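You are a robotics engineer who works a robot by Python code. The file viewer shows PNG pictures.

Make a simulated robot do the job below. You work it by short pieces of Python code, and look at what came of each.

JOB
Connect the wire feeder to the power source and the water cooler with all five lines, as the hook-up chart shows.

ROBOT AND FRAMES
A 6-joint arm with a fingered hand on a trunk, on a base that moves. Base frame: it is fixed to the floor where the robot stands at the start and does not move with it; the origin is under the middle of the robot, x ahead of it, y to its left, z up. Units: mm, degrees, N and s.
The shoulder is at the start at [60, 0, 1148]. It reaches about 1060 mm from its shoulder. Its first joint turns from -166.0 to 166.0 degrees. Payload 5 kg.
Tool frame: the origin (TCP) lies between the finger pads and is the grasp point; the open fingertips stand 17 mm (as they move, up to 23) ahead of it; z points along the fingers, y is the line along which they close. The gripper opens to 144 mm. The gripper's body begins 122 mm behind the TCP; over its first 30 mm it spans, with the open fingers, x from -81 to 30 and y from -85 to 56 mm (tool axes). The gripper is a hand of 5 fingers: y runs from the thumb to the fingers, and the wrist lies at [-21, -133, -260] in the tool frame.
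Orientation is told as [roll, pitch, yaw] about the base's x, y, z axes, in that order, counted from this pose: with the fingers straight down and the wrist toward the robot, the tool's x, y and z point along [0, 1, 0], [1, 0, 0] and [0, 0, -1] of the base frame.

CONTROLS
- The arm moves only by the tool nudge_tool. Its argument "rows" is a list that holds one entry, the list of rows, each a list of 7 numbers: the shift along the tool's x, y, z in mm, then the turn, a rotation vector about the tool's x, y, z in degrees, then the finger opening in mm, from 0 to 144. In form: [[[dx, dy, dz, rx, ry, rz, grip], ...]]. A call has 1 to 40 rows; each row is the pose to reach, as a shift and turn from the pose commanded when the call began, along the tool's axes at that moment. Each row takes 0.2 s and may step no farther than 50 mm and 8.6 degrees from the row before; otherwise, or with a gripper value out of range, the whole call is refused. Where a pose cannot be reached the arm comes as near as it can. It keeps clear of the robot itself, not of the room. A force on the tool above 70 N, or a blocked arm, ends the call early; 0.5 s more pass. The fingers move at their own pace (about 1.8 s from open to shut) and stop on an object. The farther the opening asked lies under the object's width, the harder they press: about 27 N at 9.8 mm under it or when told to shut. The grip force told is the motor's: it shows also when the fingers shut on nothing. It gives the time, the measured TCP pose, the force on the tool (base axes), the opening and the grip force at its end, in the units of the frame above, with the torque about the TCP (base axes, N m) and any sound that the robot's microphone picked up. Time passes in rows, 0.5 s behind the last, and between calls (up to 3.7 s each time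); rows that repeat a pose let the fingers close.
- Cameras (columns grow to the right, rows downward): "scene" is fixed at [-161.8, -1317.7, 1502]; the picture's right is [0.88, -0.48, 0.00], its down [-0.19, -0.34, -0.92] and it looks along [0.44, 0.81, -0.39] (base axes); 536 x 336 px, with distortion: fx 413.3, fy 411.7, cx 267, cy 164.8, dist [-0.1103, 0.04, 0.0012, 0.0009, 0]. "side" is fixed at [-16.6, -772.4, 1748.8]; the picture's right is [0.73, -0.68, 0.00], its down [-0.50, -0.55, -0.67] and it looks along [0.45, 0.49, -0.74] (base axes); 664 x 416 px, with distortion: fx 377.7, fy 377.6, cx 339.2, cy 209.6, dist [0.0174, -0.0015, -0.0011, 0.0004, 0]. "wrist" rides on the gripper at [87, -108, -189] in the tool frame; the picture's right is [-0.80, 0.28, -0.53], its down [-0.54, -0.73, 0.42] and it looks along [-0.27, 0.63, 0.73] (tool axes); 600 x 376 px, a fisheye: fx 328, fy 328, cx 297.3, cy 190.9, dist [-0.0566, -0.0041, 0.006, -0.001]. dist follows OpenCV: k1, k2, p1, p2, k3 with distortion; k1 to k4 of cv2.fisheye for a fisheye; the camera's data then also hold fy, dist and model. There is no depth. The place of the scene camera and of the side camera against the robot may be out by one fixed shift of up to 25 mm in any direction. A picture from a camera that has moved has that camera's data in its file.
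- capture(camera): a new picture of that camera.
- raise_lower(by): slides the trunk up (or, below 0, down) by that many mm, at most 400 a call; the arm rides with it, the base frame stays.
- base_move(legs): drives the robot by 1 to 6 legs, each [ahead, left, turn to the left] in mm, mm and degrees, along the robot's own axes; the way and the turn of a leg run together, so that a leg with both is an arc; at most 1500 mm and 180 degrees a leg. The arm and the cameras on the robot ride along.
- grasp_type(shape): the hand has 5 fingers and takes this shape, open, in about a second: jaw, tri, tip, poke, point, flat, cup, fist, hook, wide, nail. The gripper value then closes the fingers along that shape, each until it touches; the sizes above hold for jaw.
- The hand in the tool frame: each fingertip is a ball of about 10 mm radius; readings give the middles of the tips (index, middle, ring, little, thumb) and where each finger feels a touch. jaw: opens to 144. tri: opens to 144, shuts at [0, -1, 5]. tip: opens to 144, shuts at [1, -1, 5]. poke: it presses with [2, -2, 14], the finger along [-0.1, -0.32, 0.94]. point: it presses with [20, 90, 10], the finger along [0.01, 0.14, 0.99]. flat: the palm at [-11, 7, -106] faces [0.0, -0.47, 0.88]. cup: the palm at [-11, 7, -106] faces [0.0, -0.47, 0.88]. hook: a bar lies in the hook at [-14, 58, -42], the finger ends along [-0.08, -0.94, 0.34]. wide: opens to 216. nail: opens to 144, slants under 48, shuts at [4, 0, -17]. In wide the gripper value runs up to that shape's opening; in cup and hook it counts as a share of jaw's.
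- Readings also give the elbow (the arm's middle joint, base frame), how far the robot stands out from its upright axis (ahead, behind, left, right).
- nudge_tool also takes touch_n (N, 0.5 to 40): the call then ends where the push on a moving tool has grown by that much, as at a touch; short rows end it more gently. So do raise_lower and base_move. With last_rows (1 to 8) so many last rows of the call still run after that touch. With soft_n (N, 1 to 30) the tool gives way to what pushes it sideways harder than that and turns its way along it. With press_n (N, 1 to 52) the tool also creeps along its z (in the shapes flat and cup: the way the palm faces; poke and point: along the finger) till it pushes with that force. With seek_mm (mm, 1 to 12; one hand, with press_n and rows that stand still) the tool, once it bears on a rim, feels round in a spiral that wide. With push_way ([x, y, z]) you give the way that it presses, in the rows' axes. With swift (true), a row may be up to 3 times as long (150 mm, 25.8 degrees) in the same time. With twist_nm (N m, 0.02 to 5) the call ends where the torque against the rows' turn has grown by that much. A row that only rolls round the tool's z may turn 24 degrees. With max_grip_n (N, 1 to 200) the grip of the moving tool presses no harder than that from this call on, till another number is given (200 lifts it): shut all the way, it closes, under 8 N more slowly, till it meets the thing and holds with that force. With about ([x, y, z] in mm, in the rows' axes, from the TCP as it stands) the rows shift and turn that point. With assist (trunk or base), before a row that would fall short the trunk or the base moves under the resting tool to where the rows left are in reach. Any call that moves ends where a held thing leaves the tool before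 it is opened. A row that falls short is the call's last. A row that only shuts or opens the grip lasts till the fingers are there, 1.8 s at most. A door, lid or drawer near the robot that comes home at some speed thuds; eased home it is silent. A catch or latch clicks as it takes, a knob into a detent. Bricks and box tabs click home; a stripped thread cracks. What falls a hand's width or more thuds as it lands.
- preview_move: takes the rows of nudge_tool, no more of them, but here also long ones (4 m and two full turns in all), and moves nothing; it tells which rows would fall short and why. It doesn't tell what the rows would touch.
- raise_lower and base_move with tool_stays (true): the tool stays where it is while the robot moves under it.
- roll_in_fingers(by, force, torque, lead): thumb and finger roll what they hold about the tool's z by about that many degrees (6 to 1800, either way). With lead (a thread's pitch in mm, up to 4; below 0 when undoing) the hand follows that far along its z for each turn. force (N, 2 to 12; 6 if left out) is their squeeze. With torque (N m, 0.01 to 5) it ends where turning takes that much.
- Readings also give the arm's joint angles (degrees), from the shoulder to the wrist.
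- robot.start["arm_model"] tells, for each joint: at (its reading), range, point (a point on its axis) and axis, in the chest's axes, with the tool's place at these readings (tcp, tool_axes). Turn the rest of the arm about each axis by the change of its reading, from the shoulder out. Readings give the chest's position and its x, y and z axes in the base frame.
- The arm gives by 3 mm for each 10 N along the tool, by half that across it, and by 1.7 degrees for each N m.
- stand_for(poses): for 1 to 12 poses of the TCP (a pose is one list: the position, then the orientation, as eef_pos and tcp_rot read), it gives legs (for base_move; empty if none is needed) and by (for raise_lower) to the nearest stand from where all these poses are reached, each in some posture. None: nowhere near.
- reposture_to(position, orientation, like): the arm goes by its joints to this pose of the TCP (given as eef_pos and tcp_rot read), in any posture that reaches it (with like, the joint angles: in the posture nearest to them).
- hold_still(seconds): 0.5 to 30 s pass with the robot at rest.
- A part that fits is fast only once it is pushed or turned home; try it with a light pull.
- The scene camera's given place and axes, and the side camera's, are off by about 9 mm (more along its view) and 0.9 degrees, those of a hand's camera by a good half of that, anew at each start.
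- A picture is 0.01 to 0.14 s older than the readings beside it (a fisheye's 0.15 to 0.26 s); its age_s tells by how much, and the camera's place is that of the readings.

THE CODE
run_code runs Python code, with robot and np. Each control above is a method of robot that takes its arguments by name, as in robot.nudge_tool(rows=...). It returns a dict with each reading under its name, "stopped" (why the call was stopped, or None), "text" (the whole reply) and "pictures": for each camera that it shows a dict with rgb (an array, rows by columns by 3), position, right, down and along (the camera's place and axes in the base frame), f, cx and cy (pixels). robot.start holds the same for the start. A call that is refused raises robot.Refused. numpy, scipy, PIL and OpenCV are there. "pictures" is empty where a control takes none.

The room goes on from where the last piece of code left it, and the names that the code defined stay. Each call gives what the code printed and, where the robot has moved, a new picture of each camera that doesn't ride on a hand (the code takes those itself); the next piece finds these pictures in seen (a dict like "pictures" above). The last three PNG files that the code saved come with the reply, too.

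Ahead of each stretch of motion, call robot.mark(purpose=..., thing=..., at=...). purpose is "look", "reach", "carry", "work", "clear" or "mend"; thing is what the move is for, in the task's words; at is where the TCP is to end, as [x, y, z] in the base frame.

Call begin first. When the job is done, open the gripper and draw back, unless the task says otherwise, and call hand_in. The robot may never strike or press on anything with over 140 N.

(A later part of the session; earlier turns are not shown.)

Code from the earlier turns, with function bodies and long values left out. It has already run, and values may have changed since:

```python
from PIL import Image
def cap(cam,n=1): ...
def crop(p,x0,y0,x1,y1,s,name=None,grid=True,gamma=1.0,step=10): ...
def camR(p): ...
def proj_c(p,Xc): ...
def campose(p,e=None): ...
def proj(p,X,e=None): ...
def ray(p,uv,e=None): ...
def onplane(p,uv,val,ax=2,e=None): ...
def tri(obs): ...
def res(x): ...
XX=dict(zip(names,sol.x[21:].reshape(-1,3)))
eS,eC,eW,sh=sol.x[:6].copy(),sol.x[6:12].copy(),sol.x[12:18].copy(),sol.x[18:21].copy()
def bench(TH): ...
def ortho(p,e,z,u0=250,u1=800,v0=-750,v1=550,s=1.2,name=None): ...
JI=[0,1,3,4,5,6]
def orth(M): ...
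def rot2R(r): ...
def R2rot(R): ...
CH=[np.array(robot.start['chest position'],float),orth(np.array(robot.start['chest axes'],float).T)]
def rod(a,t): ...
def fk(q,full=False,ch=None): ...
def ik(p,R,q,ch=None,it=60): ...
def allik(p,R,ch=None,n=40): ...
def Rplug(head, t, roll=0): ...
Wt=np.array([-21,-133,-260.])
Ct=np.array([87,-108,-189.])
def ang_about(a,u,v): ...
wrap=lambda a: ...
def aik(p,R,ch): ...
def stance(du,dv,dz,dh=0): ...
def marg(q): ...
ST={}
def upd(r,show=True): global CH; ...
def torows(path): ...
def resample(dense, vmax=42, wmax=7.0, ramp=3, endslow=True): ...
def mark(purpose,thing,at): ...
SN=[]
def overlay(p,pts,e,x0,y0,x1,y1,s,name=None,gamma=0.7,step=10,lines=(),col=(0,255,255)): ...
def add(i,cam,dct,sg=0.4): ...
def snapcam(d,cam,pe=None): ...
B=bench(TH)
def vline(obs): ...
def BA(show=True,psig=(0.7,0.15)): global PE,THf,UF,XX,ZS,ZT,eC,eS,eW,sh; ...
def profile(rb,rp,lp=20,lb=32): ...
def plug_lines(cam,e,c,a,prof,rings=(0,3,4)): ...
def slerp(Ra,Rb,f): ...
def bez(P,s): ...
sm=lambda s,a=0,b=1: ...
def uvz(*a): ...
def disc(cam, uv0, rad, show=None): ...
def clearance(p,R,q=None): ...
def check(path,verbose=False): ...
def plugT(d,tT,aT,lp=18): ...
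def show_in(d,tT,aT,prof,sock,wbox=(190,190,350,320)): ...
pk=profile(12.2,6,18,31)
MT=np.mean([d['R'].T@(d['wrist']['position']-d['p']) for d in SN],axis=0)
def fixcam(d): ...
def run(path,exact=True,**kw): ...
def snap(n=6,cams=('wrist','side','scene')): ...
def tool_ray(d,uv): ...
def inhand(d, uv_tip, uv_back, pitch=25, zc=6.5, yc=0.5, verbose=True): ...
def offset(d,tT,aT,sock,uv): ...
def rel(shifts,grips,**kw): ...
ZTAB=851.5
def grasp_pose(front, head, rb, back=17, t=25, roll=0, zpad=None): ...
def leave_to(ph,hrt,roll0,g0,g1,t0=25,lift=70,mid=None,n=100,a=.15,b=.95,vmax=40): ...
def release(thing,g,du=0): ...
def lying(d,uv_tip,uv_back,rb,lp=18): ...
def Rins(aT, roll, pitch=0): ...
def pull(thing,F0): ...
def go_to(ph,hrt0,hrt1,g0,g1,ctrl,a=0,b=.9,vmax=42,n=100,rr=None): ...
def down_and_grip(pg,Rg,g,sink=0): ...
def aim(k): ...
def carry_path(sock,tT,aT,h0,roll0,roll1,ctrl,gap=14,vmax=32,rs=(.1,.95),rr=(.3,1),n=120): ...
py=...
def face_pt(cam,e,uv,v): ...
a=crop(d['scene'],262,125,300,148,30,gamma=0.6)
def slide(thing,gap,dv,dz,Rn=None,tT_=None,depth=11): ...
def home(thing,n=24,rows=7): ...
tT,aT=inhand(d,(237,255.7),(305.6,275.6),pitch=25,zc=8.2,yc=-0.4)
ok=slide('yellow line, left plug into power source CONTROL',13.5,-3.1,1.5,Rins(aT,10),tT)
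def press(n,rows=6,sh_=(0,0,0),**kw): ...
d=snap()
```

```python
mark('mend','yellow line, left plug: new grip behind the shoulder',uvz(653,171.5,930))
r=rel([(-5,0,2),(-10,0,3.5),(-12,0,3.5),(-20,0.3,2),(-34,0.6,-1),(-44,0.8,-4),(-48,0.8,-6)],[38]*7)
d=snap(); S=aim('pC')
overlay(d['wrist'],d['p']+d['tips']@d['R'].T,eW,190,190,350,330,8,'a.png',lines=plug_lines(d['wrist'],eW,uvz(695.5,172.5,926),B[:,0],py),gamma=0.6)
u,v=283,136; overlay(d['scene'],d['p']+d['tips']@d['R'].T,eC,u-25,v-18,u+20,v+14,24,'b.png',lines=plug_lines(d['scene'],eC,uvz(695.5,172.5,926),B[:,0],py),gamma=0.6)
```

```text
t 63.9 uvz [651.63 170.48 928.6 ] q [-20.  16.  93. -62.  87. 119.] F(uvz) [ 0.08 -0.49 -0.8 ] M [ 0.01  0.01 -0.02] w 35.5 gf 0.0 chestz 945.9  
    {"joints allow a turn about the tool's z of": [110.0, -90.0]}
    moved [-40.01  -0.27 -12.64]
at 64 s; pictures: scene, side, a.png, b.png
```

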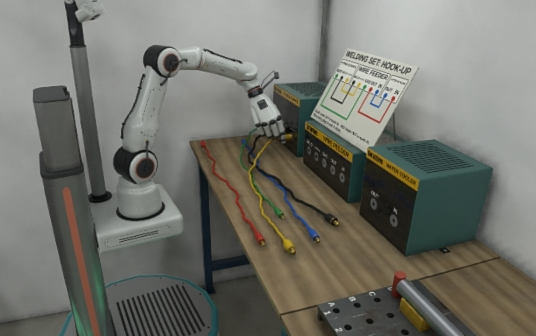

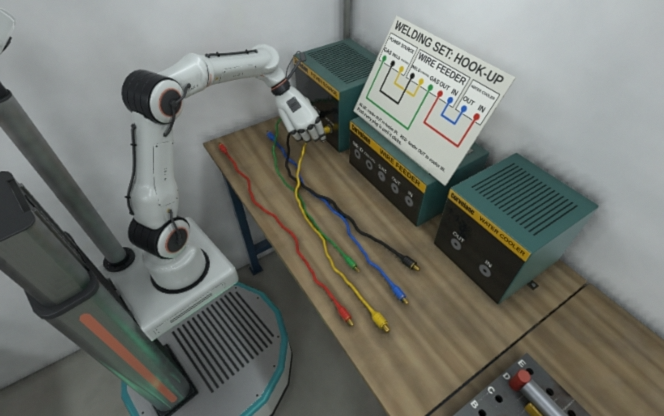

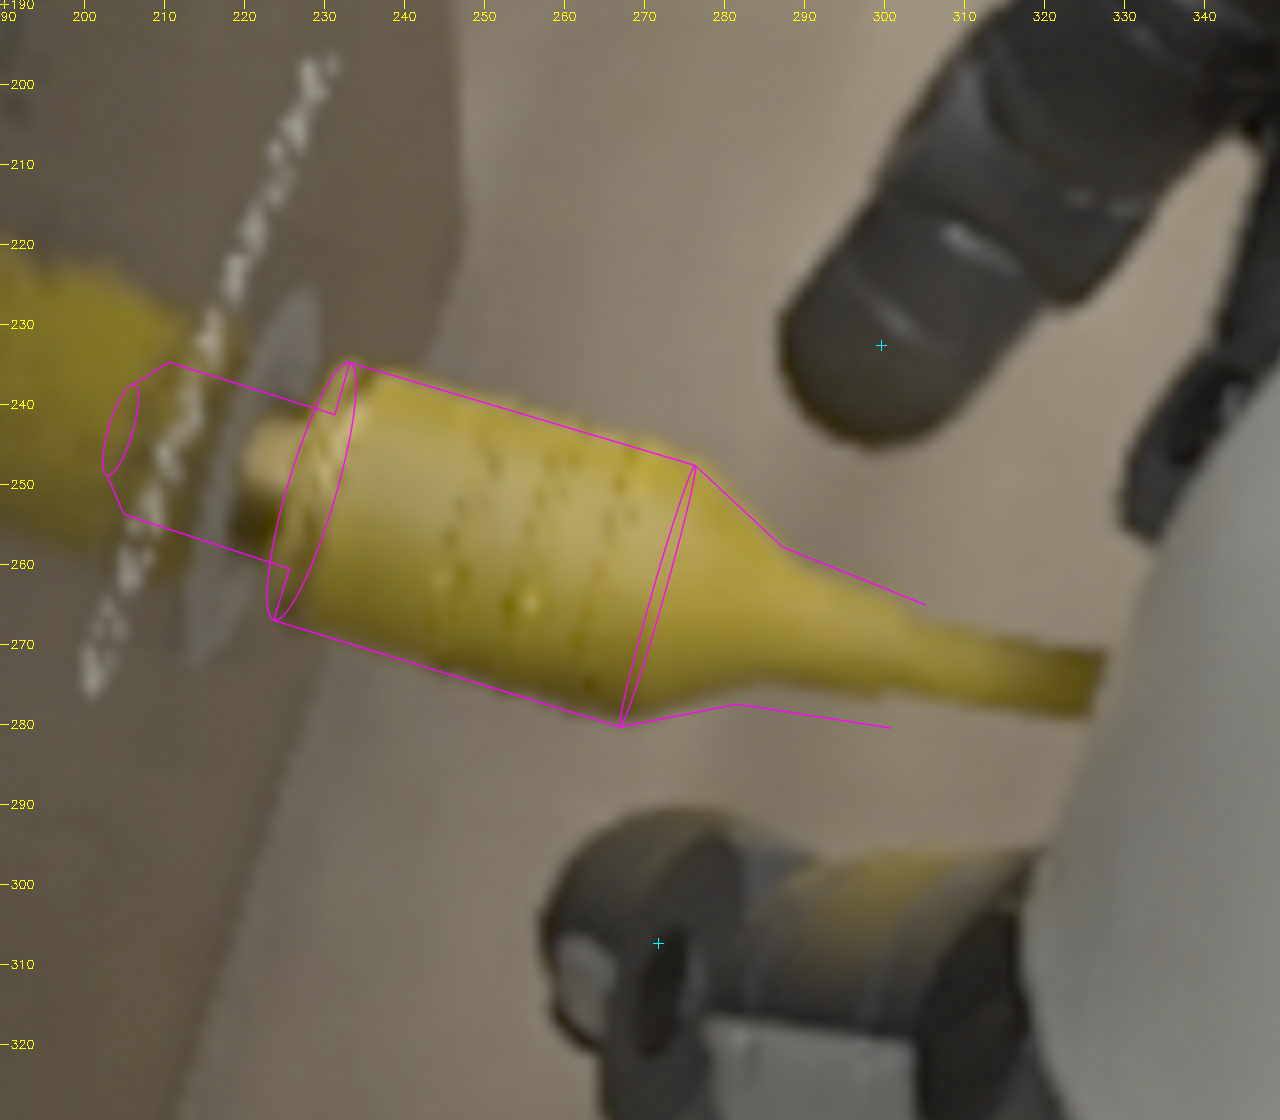

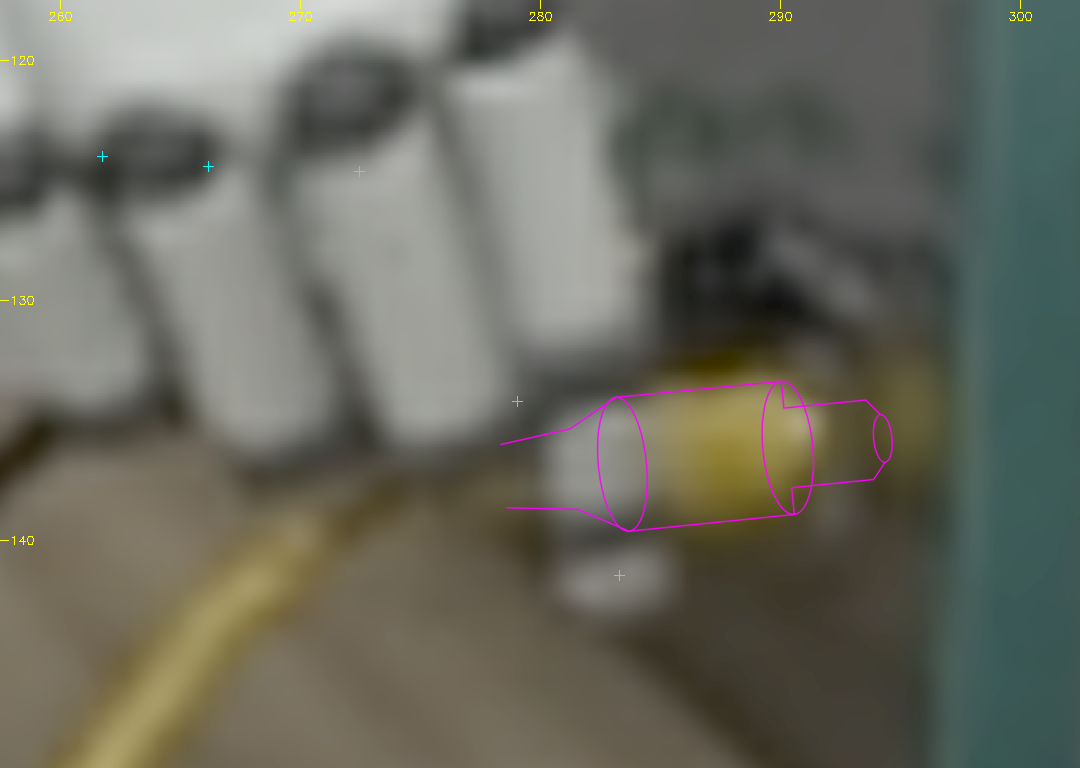

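```python
r=rel([(0,0,0)],[0]); print(r['fingertips'])
d=snap(); a=crop(d['wrist'],205,205,335,310,6,gamma=0.6)
tc=r.get('touch'); b=a
if tc and tc[0] and tc[4] and abs(tc[0][2]-r['fingertips'][0][2])<3.5:
    mark('work','yellow line, left plug into power source CONTROL',ST['p']+uvz(8,0,0))
    r=press(24,rows=8); d=snap(); b=crop(d['wrist'],205,205,335,310,6,gamma=0.6)
Image.fromarray(np.hstack([a,b])).save('a.png')
```

```text
t 65.6 uvz [651.13 169.79 927.6 ] q [-20.  16.  93. -62.  87. 119.] F(uvz) [-2.51 -1.42  0.4 ] M [0.01 0.01 0.01] w 4.7 gf 26.7 chestz 945.8  
    {'mean force': [-1.15, -0.38, 0.16], 'touch': [[3.5, 4.7, 7.0], None, None, None, [1.8, -7.9, 5.7]], "joints allow a turn about the tool's z of": [110.0, -90.0]}
    moved [-0.51 -0.65 -0.76]
[[1.7, 10.3, 6.2], [-11.3, -5.4, -75.3], [-35.6, -10.4, -86.6], [-51.0, -10.4, -95.3], [-1.4, -15.1, 3.6]]
t 67.4 uvz [656.18 170.5  929.7 ] q [-19.  18.  91. -62.  88. 118.] F(uvz) [-21.15  -2.62   0.7 ] M [-0.03  0.11 -0.16] w 3.5 gf 26.8 chestz 947.9  
    {'mean force': [-15.4, 0.09, 0.22], 'touch': [[3.9, 5.7, 7.6], None, None, None, [1.2, -7.7, 5.4]], "joints allow a turn about the tool's z of": [110.0, -90.0], 'heard': 'snap'}
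    moved [5.1  0.18 1.89] [3.1, 11.3, 6.2] [-1.7, -15.6, 3.1]
at 67 s; pictures: scene, side, a.png
```

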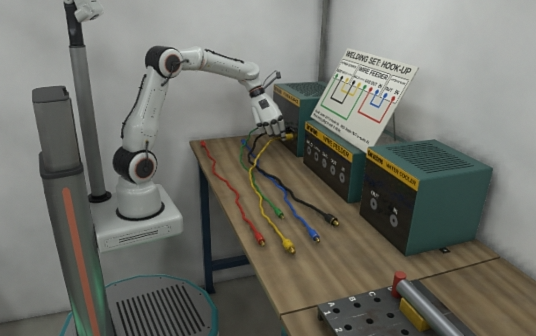

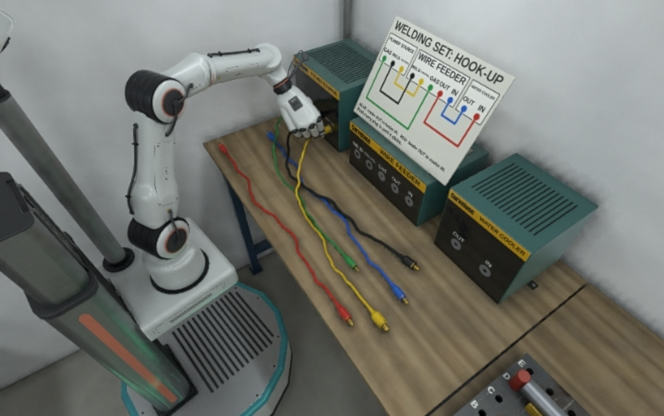

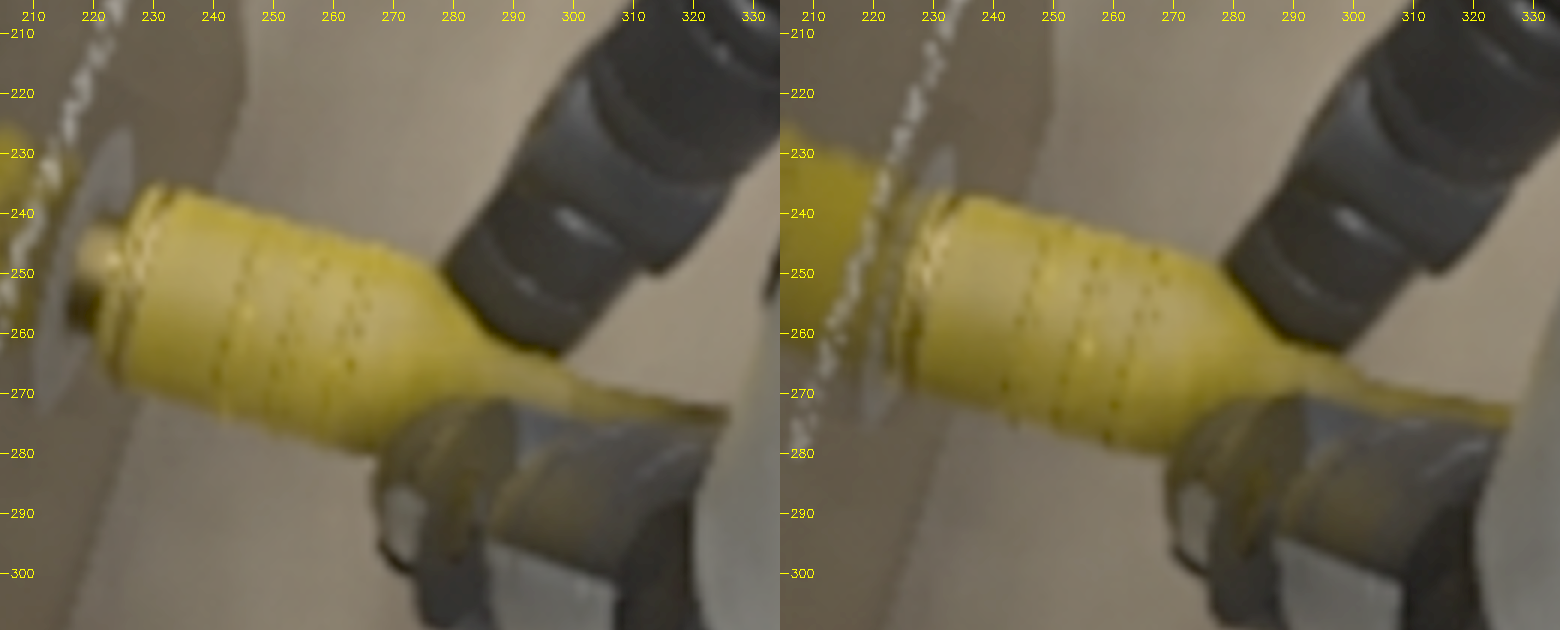

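```python
def pull(thing,F0):
    mark('work',thing+': light pull',ST['p']+uvz(-2,0,0)); L=0.49*(F0+6)
    return rel([(-L*.4,0,0),(-L*.78,0,0),(-L,0,0)],[0,0,0])
r=pull('yellow line, left plug',21); d=snap(10); crop(d['wrist'],205,205,335,310,6,'a.png',gamma=0.6)
ortho(d['side'],eS,862,u0=330,u1=680,v0=-560,v1=-200,s=3.5,name='b.png')
```

```text
t 68.4 uvz [653.88 169.73 929.6 ] q [-20.  17.  92. -62.  87. 119.] F(uvz) [ 5.1  -0.19 -0.4 ] M [-0.02 -0.03 -0.02] w 3.1 gf 27.3 chestz 947.3  
    {'touch': [[3.3, 2.7, 6.7], None, None, None, [1.9, -8.0, 6.1]], "joints allow a turn about the tool's z of": [110.0, -90.0]}
    moved [-2.44 -0.96  0.32]
at 68 s; pictures: scene, side, a.png, b.png
```

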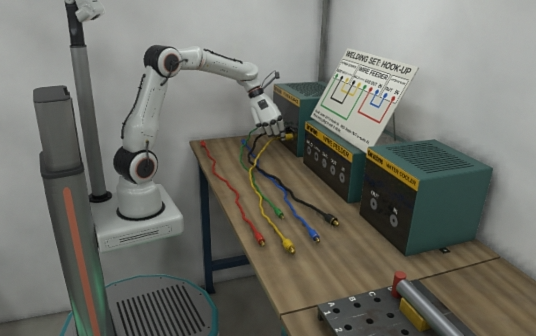

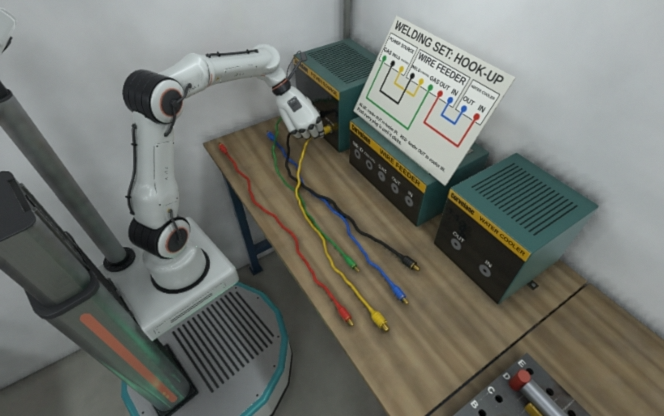

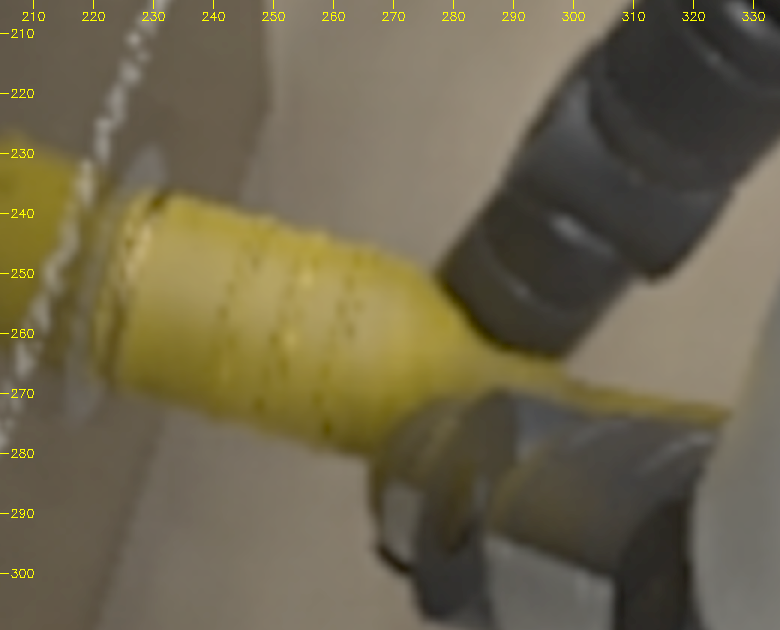

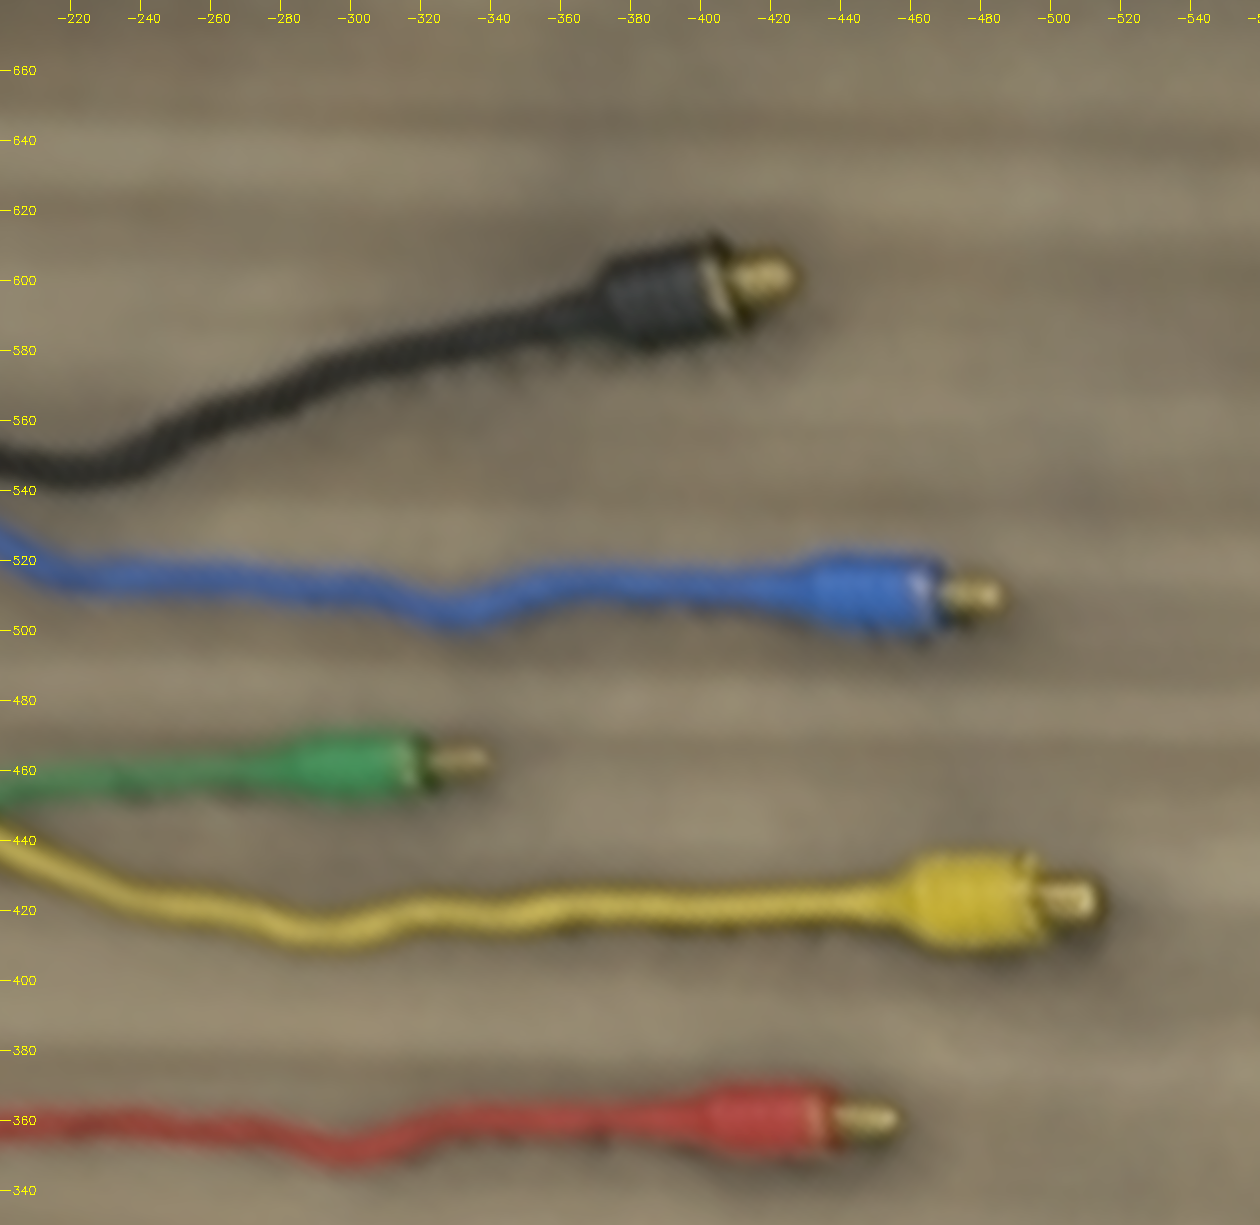

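```python
for t in(20,25):
  for roll in(6,9,12):
    pg,Rg=grasp_pose((599,-408),-80,12.2,back=23,t=t,roll=roll,zpad=ZTAB+16); s=aik(pg,Rg,CH)[0]
    print(t,roll,s[JI].round(),{k:int(v) for k,v in clearance(pg,Rg,s).items() if v<60},'cam',(pg+Rg@Ct)@B,'wrist',(pg+Rg@Wt)@B)
pg,Rg=grasp_pose((599,-408),-80,12.2,back=23,roll=9,zpad=ZTAB+16)
ph=pg+uvz(-6,4,50)
path=leave_to(ph,(-80,25,9),10,30,42,mid=[uvz(560,0,1010),uvz(560,-280,990)],a=.3,b=.95,vmax=46)[1:]; check(path+[(pg,Rg,42)],True)
print(robot.preview_move(rows=[torows(path+[(pg,Rg,42)])])['text'])
```

```text
20 6 [ 33.  43.  61. -70. 116. 118.] {'feeder': 21, 'cooler': 0, 'chart': 34, 'table': 7} cam [ 681.66 -385.78 1089.5 ] wrist [ 681.24 -258.14 1121.73]
20 9 [ 33.  40.  64. -66. 112. 121.] {'feeder': 31, 'cooler': 12, 'chart': 48, 'table': 6} cam [ 670.1  -387.82 1093.65] wrist [ 667.99 -260.48 1126.98]
20 12 [ 34.  38.  67. -62. 107. 124.] {'feeder': 42, 'cooler': 24, 'table': 5} cam [ 658.35 -389.89 1097.19] wrist [ 654.49 -262.86 1131.52]
25 6 [ 31.  41.  65. -71. 112. 125.] {'feeder': 18, 'cooler': 4, 'chart': 31, 'table': 7} cam [ 678.39 -367.55 1090.04] wrist [ 678.74 -237.62 1111.25]
25 9 [ 32.  39.  68. -67. 108. 129.] {'feeder': 29, 'cooler': 16, 'chart': 45, 'table': 6} cam [ 666.8  -369.59 1094.19] wrist [ 666.03 -239.86 1116.58]
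25 12 [ 32.  36.  71. -64. 103. 132.] {'feeder': 39, 'cooler': 28, 'chart': 58, 'table': 5} cam [ 655.02 -371.67 1097.72] wrist [ 653.06 -242.15 1121.22]
[650.24 166.91 938.42] [-19.  15.  93. -62.  87. 118.] {'power': 38}
[639.88 152.54 956.  ] [-18.  11.  96. -62.  86. 116.] {'power': 49}
[625.   119.58 972.58] [-15.   6. 100. -61.  84. 113.] {}
[611.8   78.44 982.62] [-11.   1. 105. -60.  81. 110.] {}
[601.35  35.67 988.17] [ -6.  -3. 108. -58.  78. 106.] {}
[593.05  -7.85 990.98] [ -1.  -5. 110. -57.  76. 104.] {}
[586.56 -51.76 991.86] [  3.  -6. 110. -57.  76. 104.] {}
[581.66 -95.87 991.22] [  8.  -5. 110. -58.  77. 105.] {}
[ 578.44 -136.89  989.42] [ 12.  -3. 108. -59.  80. 107.] {}
[ 576.62 -172.71  986.93] [ 15.  -0. 105. -61.  82. 110.] {}
[ 575.77 -205.16  983.9 ] [ 18.   3. 102. -62.  86. 112.] {}
[ 575.68 -235.18  980.34] [ 20.   7.  98. -63.  90. 114.] {}
[ 576.23 -263.31  976.2 ] [ 22.  11.  93. -65.  94. 116.] {}
[ 577.38 -289.9   971.34] [ 24.  16.  88. -66.  98. 118.] {}
[ 579.11 -315.24  965.48] [ 26.  21.  82. -68. 103. 119.] {}
[ 581.51 -339.69  957.9 ] [ 28.  26.  75. -69. 109. 120.] {}
[ 584.53 -361.85  947.41] [ 30.  32.  69. -71. 114. 120.] {}
[ 587.43 -377.22  931.8 ] [ 32.  35.  65. -71. 116. 121.] {}
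[ 587.98 -379.47  921.8 ] [ 32.  36.  66. -70. 114. 122.] {'cooler': 55, 'table': 56}
[ 593.98 -383.47  871.8 ] [ 32.  39.  68. -67. 108. 129.] {'feeder': 29, 'cooler': 16, 'chart': 45, 'table': 6}
rows 20 ik err 0.0 margin 37 maxstep 7 end q [ 32.  39.  68. -67. 108. 129.] {'power': 38, 'feeder': 29, 'cooler': 16, 'chart': 45, 'table': 6}
every row is in reach
fingertips at the last pose, as now bent (base frame): [[514.0, -476.0, 864.0], [514.0, -426.0, 940.0], [517.0, -400.0, 940.0], [519.0, -383.0, 940.0], [538.0, -473.0, 869.0]]
at 68 s; pictures: scene, side
```

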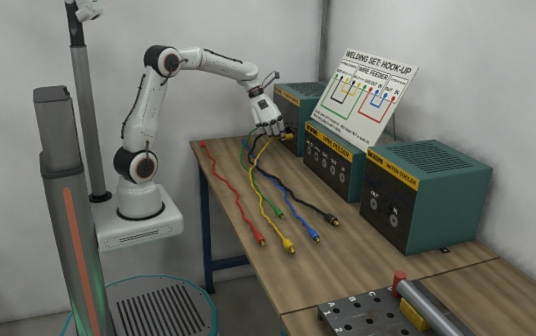

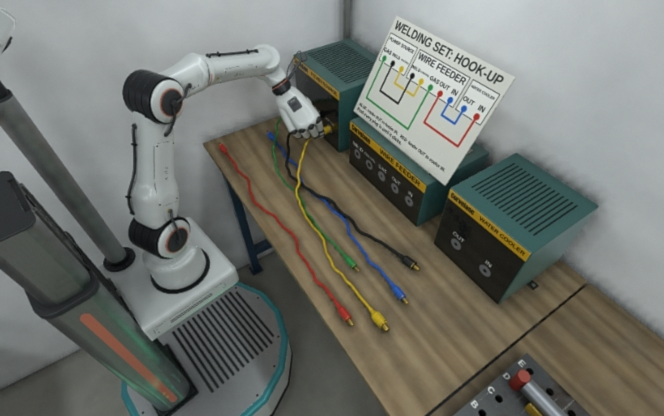

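```python
release('yellow line, left plug',30)
ph=pg+uvz(-6,4,50)
path=leave_to(ph+uvz(2,0,0),(-80,25,9),10,30,42,lift=85,mid=[uvz(560,0,1010),uvz(560,-280,990)],a=.3,b=.95,vmax=46)[1:]; check(path)
mark('reach','black line, right plug',pg); r=run(path,exact=False)
def look(front,head,prof,box=(200,230,350,360)):
    d=snap(); crop(d['wrist'],0,0,600,376,2,'b.png',gamma=0.7,step=50); h=np.radians(head)
    overlay(d['wrist'],d['p']+d['tips']@d['R'].T,eW,*box,8,'a.png',lines=plug_lines(d['wrist'],eW,uvz(front[0],front[1],ZTAB+prof[3][1]),uvz(np.cos(h),np.sin(h),0),prof),gamma=0.6); return d
d=look((599,-408),-80,pk)
```

```text
t 70.5 uvz [654.01 170.15 929.7 ] q [-20.  17.  92. -62.  87. 119.] F(uvz) [ 0.03  0.41 -0.2 ] M [ 0.02 -0.03 -0.05] w 30.1 gf 0.0 chestz 947.7  
    {'mean force': [0.49, -0.54, -0.25], "joints allow a turn about the tool's z of": [110.0, -90.0]}
    moved [-0.04  0.39  0.45]
rows 19 ik err 0.0 margin 37 maxstep 7 end q [ 32.  36.  66. -71. 114. 123.] {'power': 38, 'feeder': 63, 'cooler': 54, 'chart': 72, 'table': 56}
t 75.5 uvz [ 586.47 -380.43  919.  ] q [ 32.  36.  66. -70. 114. 122.] F(uvz) [-0.47  0.43 -0.1 ] M [ 0.02 -0.01  0.02] w 39.0 gf 0.1 chestz 947.7  
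    {"joints allow a turn about the tool's z of": [70.0, -140.0]}
    read-aim [-3.52 -0.96 -2.8 ]
at 76 s; pictures: scene, side, b.png, a.png
```

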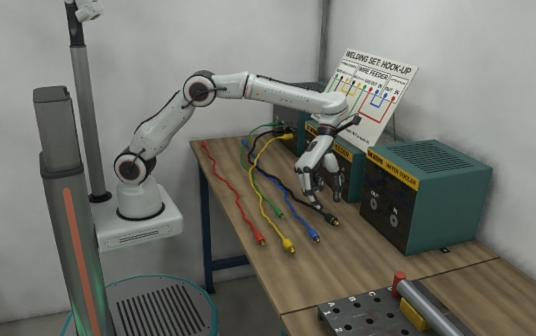

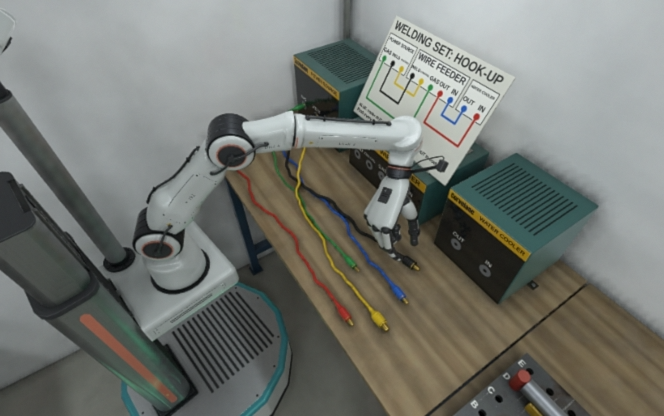

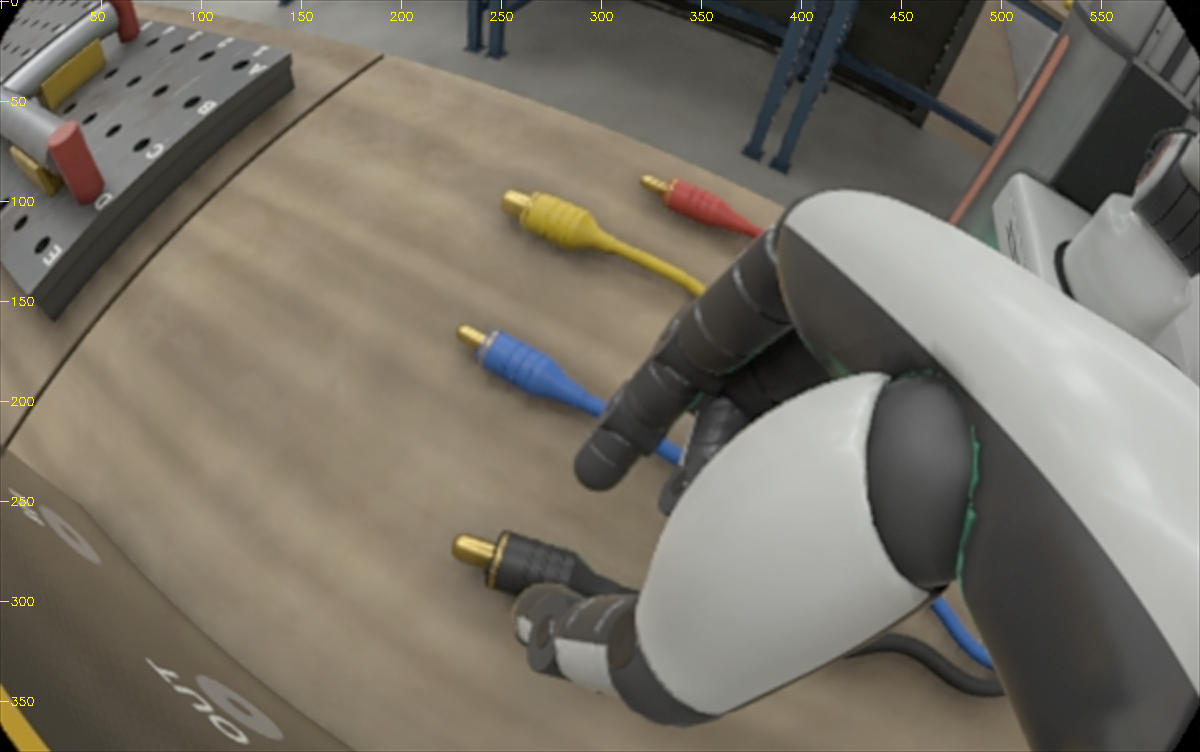

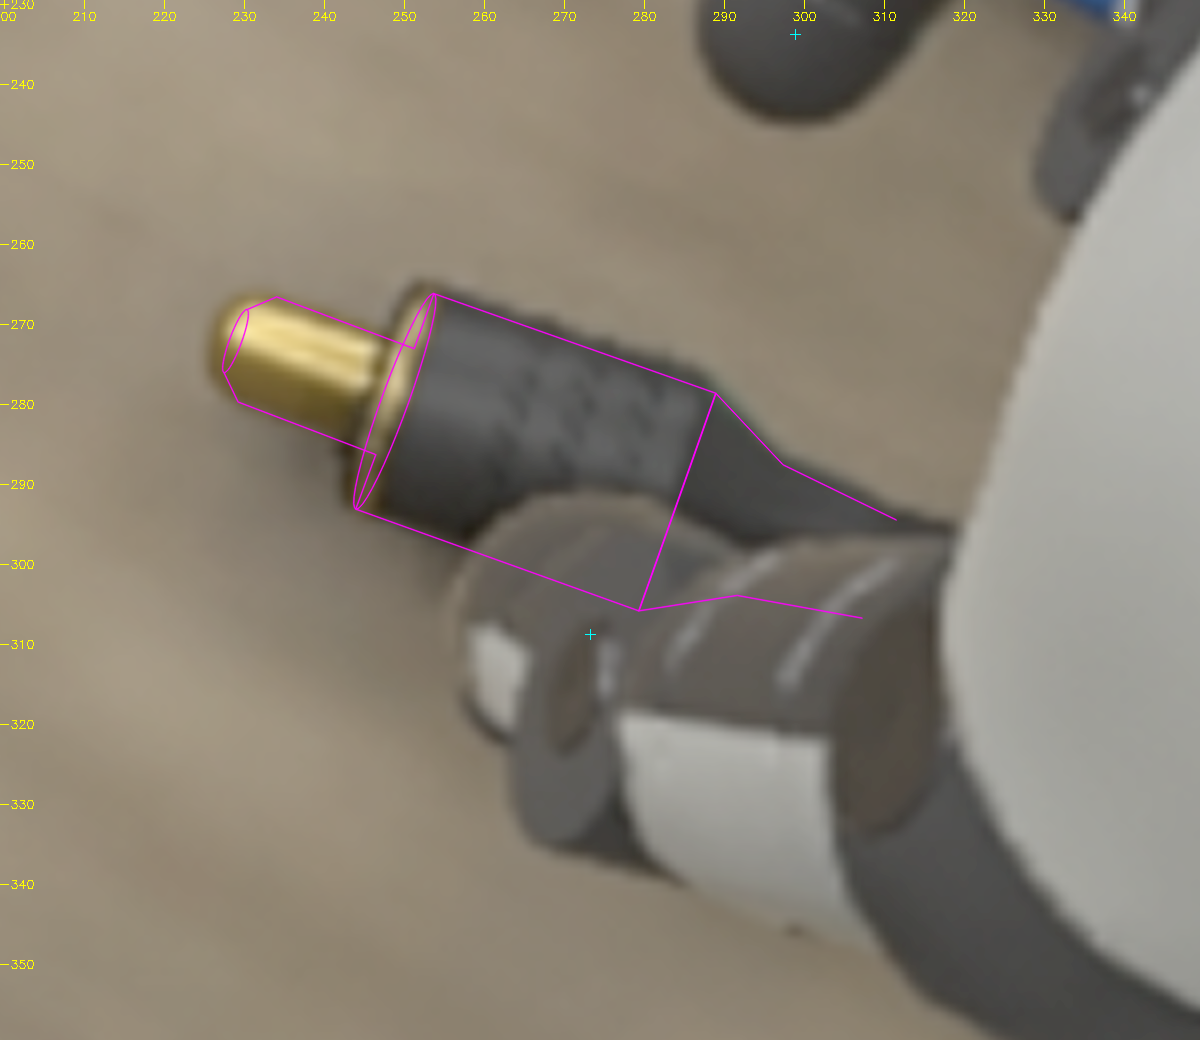

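```python
i=len(SN)-1; d=SN[i]
print(proj(d['wrist'],[XX['cO'],XX['cI'],XX['bN'],XX['rN']],eW))
u=disc(d['wrist'],proj(d['wrist'],XX['cO'],eW)[0],17); print(u)
f,h=lying(d,(226,270.7),(284,290.8),12.2)
pg,Rg=grasp_pose(f,h,12.2,back=23,roll=8,zpad=ZTAB+15)
r=down_and_grip(pg,Rg,39,1.2); print(r['fingertips'])
d=snap(); overlay(d['wrist'],d['p']+d['tips']@d['R'].T,eW,210,200,360,330,8,'a.png',gamma=0.6)
```

```text
[[119.94 350.22]
 [ 36.16 264.82]
 [230.95 164.42]
 [322.06  89.85]]
disc [ 701.57 -441.19  935.02] r 16.30 n 72 mad 0.10
[119.16 353.29]
front [ 598.93 -410.85  863.7 ] head -78.9
rows 7 ik err 0.0 margin 44 maxstep 2 end q [ 32.  39.  69. -68. 108. 128.] {'feeder': 27, 'cooler': 12, 'chart': 42, 'table': 4}
t 77.7 uvz [ 594.76 -386.58  870.8 ] q [ 32.  39.  68. -68. 108. 128.] F(uvz) [-0.74  0.18  0.7 ] M [-0.    0.01  0.03] w 26.6 gf 26.8 chestz 947.8  
    {'touch': [[1.3, 12.1, 5.1], None, None, None, [-0.2, -12.3, 4.0]], "joints allow a turn about the tool's z of": [70.0, -140.0]}
    read-aim [ 1.22 -0.18  1.19]
[[1.9, 19.0, 3.9], [-11.8, -5.4, -78.1], [-34.6, -9.5, -88.7], [-50.9, -9.6, -96.7], [1.3, -20.9, 2.7]]
at 78 s; pictures: scene, side, a.png
```

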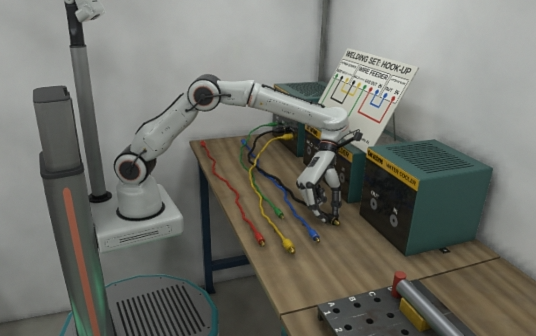

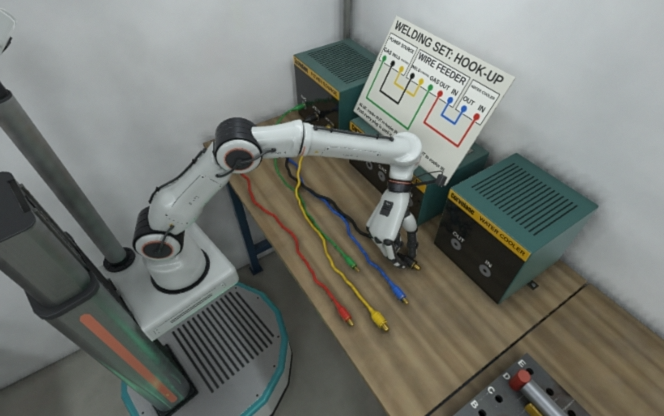

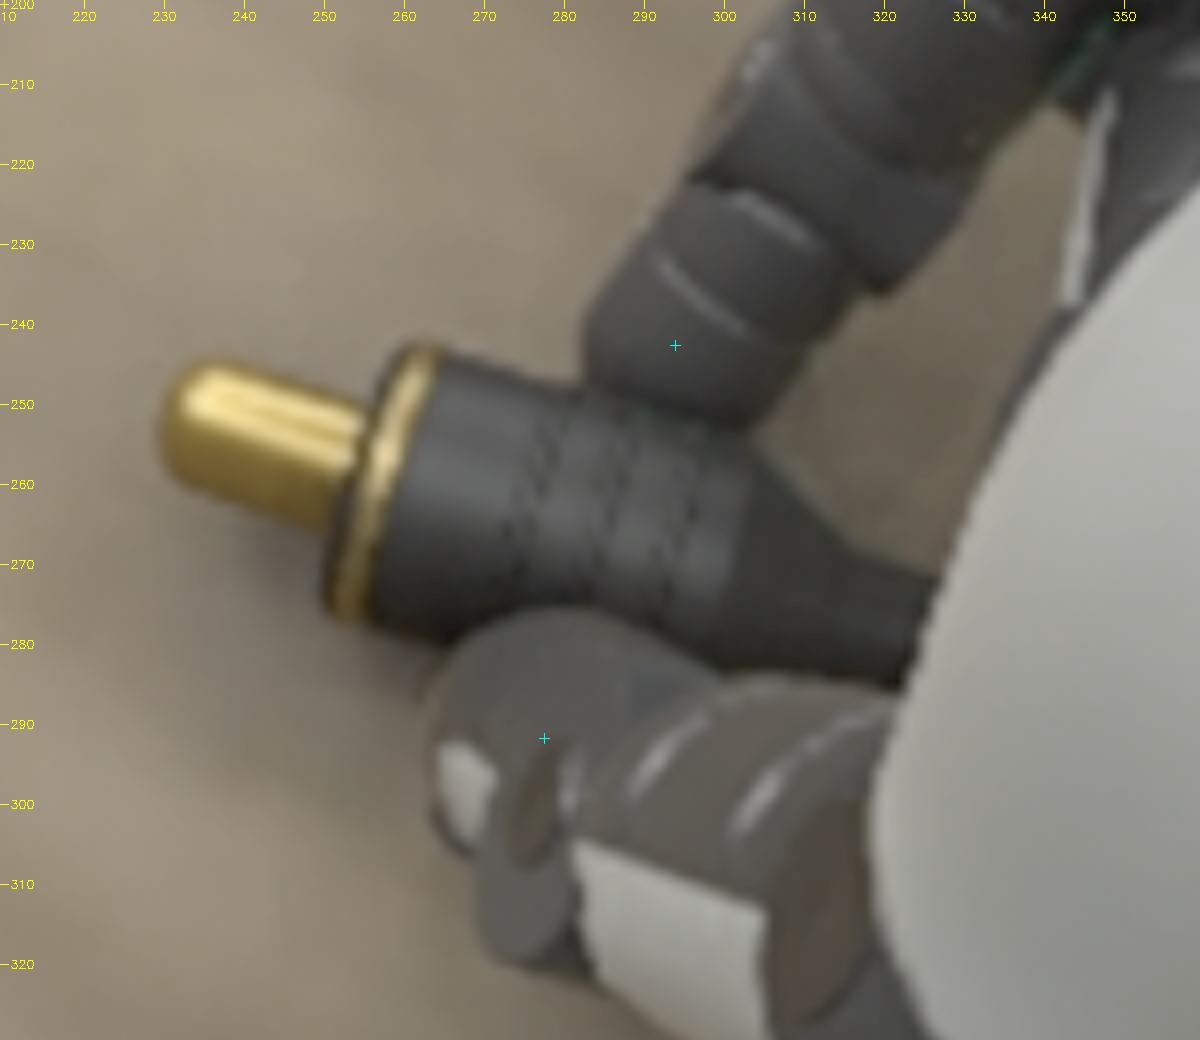

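```python
d=SN[-1]
P=onplane(d['wrist'],[(229.2,251),(324,278.5)],ZTAB+12.2,e=eW); print(P@B,(P-d['p'])@d['R'])
tT,aT=inhand(d,(229.2,251),(324,278.5),zc=6.5,yc=-0.3)
path=carry_path('fW',tT,aT,-79,8,12,lambda p0,pe:[p0+uvz(-5,8,100),uvz(600,-200,1000),uvz(590,0,985),pe+uvz(-50,0,12)],rs=(.08,.8))
check(path,True); t=robot.preview_move(rows=[torows(path)])['text']; print(t)
def arrive(path,thing,sock,prof):
    t=robot.preview_move(rows=[torows(path)])['text']; assert t.startswith('every'),t
    mark('carry',thing,path[-1][0]); r=run(path); print(r['fingertips'])
    d=snap(8); show_in(d,tT,aT,prof,sock,wbox=(180,190,340,320)); ortho(d['side'],eS,858,u0=260,u1=760,v0=-700,v1=460,s=1.3,name='c.png'); return d
d=arrive(path,'black line, right plug to wire feeder WELD','fW',pk)
```

```text
[[ 606.03 -429.05  863.7 ]
 [ 589.   -362.41  863.7 ]] [[ 36.93  -2.47  25.01]
 [-25.06   1.32  -4.57]]
tip [37.2  -3.04 23.77] axis [ 0.9  -0.06  0.42] yaw -3.4 at pinch [ 0.8  -0.66  6.79]
[ 593.8  -385.49  877.68] [ 32.  38.  68. -68. 108. 127.] {'feeder': 30, 'cooler': 16, 'chart': 46, 'table': 12}
[ 593.22 -379.82  894.8 ] [ 31.  37.  68. -69. 111. 125.] {'feeder': 40, 'cooler': 28, 'chart': 55, 'table': 30}
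[ 592.87 -362.79  917.79] [ 30.  35.  68. -71. 114. 123.] {'feeder': 57, 'cooler': 52, 'table': 53}
[ 592.97 -337.12  936.69] [ 27.  32.  71. -71. 114. 122.] {'feeder': 59}
[ 593.24 -308.23  950.27] [ 25.  27.  75. -71. 112. 122.] {}
[ 593.55 -277.83  960.09] [ 22.  23.  80. -70. 109. 121.] {}
[ 593.86 -246.66  967.12] [ 19.  19.  85. -69. 106. 121.] {}
[ 594.17 -215.71  971.86] [ 16.  15.  90. -68. 102. 120.] {}
[ 594.49 -186.21  974.63] [ 13.  11.  94. -66.  98. 119.] {}
[ 594.88 -157.84  975.87] [ 11.   8.  98. -65.  94. 117.] {}
[ 595.4  -130.32  975.74] [  8.   5. 101. -64.  90. 116.] {}
[ 596.17 -103.41  974.27] [  6.   2. 105. -62.  85. 114.] {}
[597.43 -76.71 971.3 ] [  4.  -0. 107. -60.  81. 112.] {}
[599.78 -49.28 966.15] [  2.  -2. 110. -58.  76. 109.] {}
[605.61 -19.92 956.48] [  0.  -2. 111. -56.  72. 108.] {}
[620.35  -0.68 942.29] [ -1.   1. 109. -55.  71. 110.] {}
[636.28   2.16 934.47] [ -1.   4. 107. -55.  70. 111.] {'feeder': 52}
[643.44   2.24 932.4 ] [ -1.   5. 106. -55.  70. 111.] {'feeder': 45}
rows 18 ik err 0.0 margin 36 maxstep 5 end q [ -1.   5. 106. -55.  70. 111.] {'power': 71, 'feeder': 30, 'cooler': 16, 'chart': 46, 'table': 12}
every row is in reach
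fingertips at the last pose, as now bent (base frame): [[636.0, -117.0, 925.0], [592.0, -98.0, 998.0], [568.0, -89.0, 999.0], [551.0, -84.0, 1000.0], [643.0, -79.0, 934.0]]
t 81.8 uvz [644.91   3.66 930.1 ] q [ -1.   6. 106. -55.  70. 111.] F(uvz) [ 0.31 -0.05  0.2 ] M [-0.06  0.    0.08] w 25.8 gf 27.6 chestz 947.3  
    {'touch': [[0.0, 11.5, 7.8], None, None, None, [0.3, -11.4, 6.1]], "joints allow a turn about the tool's z of": [140.0, -70.0]}
    read-aim [ 1.47  1.42 -2.3 ]
[[0.9, 19.2, 3.9], [-11.9, -3.5, -82.9], [-37.0, -6.5, -92.7], [-53.1, -7.9, -99.7], [-0.5, -19.7, 3.5]]
at 83 s; pictures: scene, side, a.png, b.png, c.png
```

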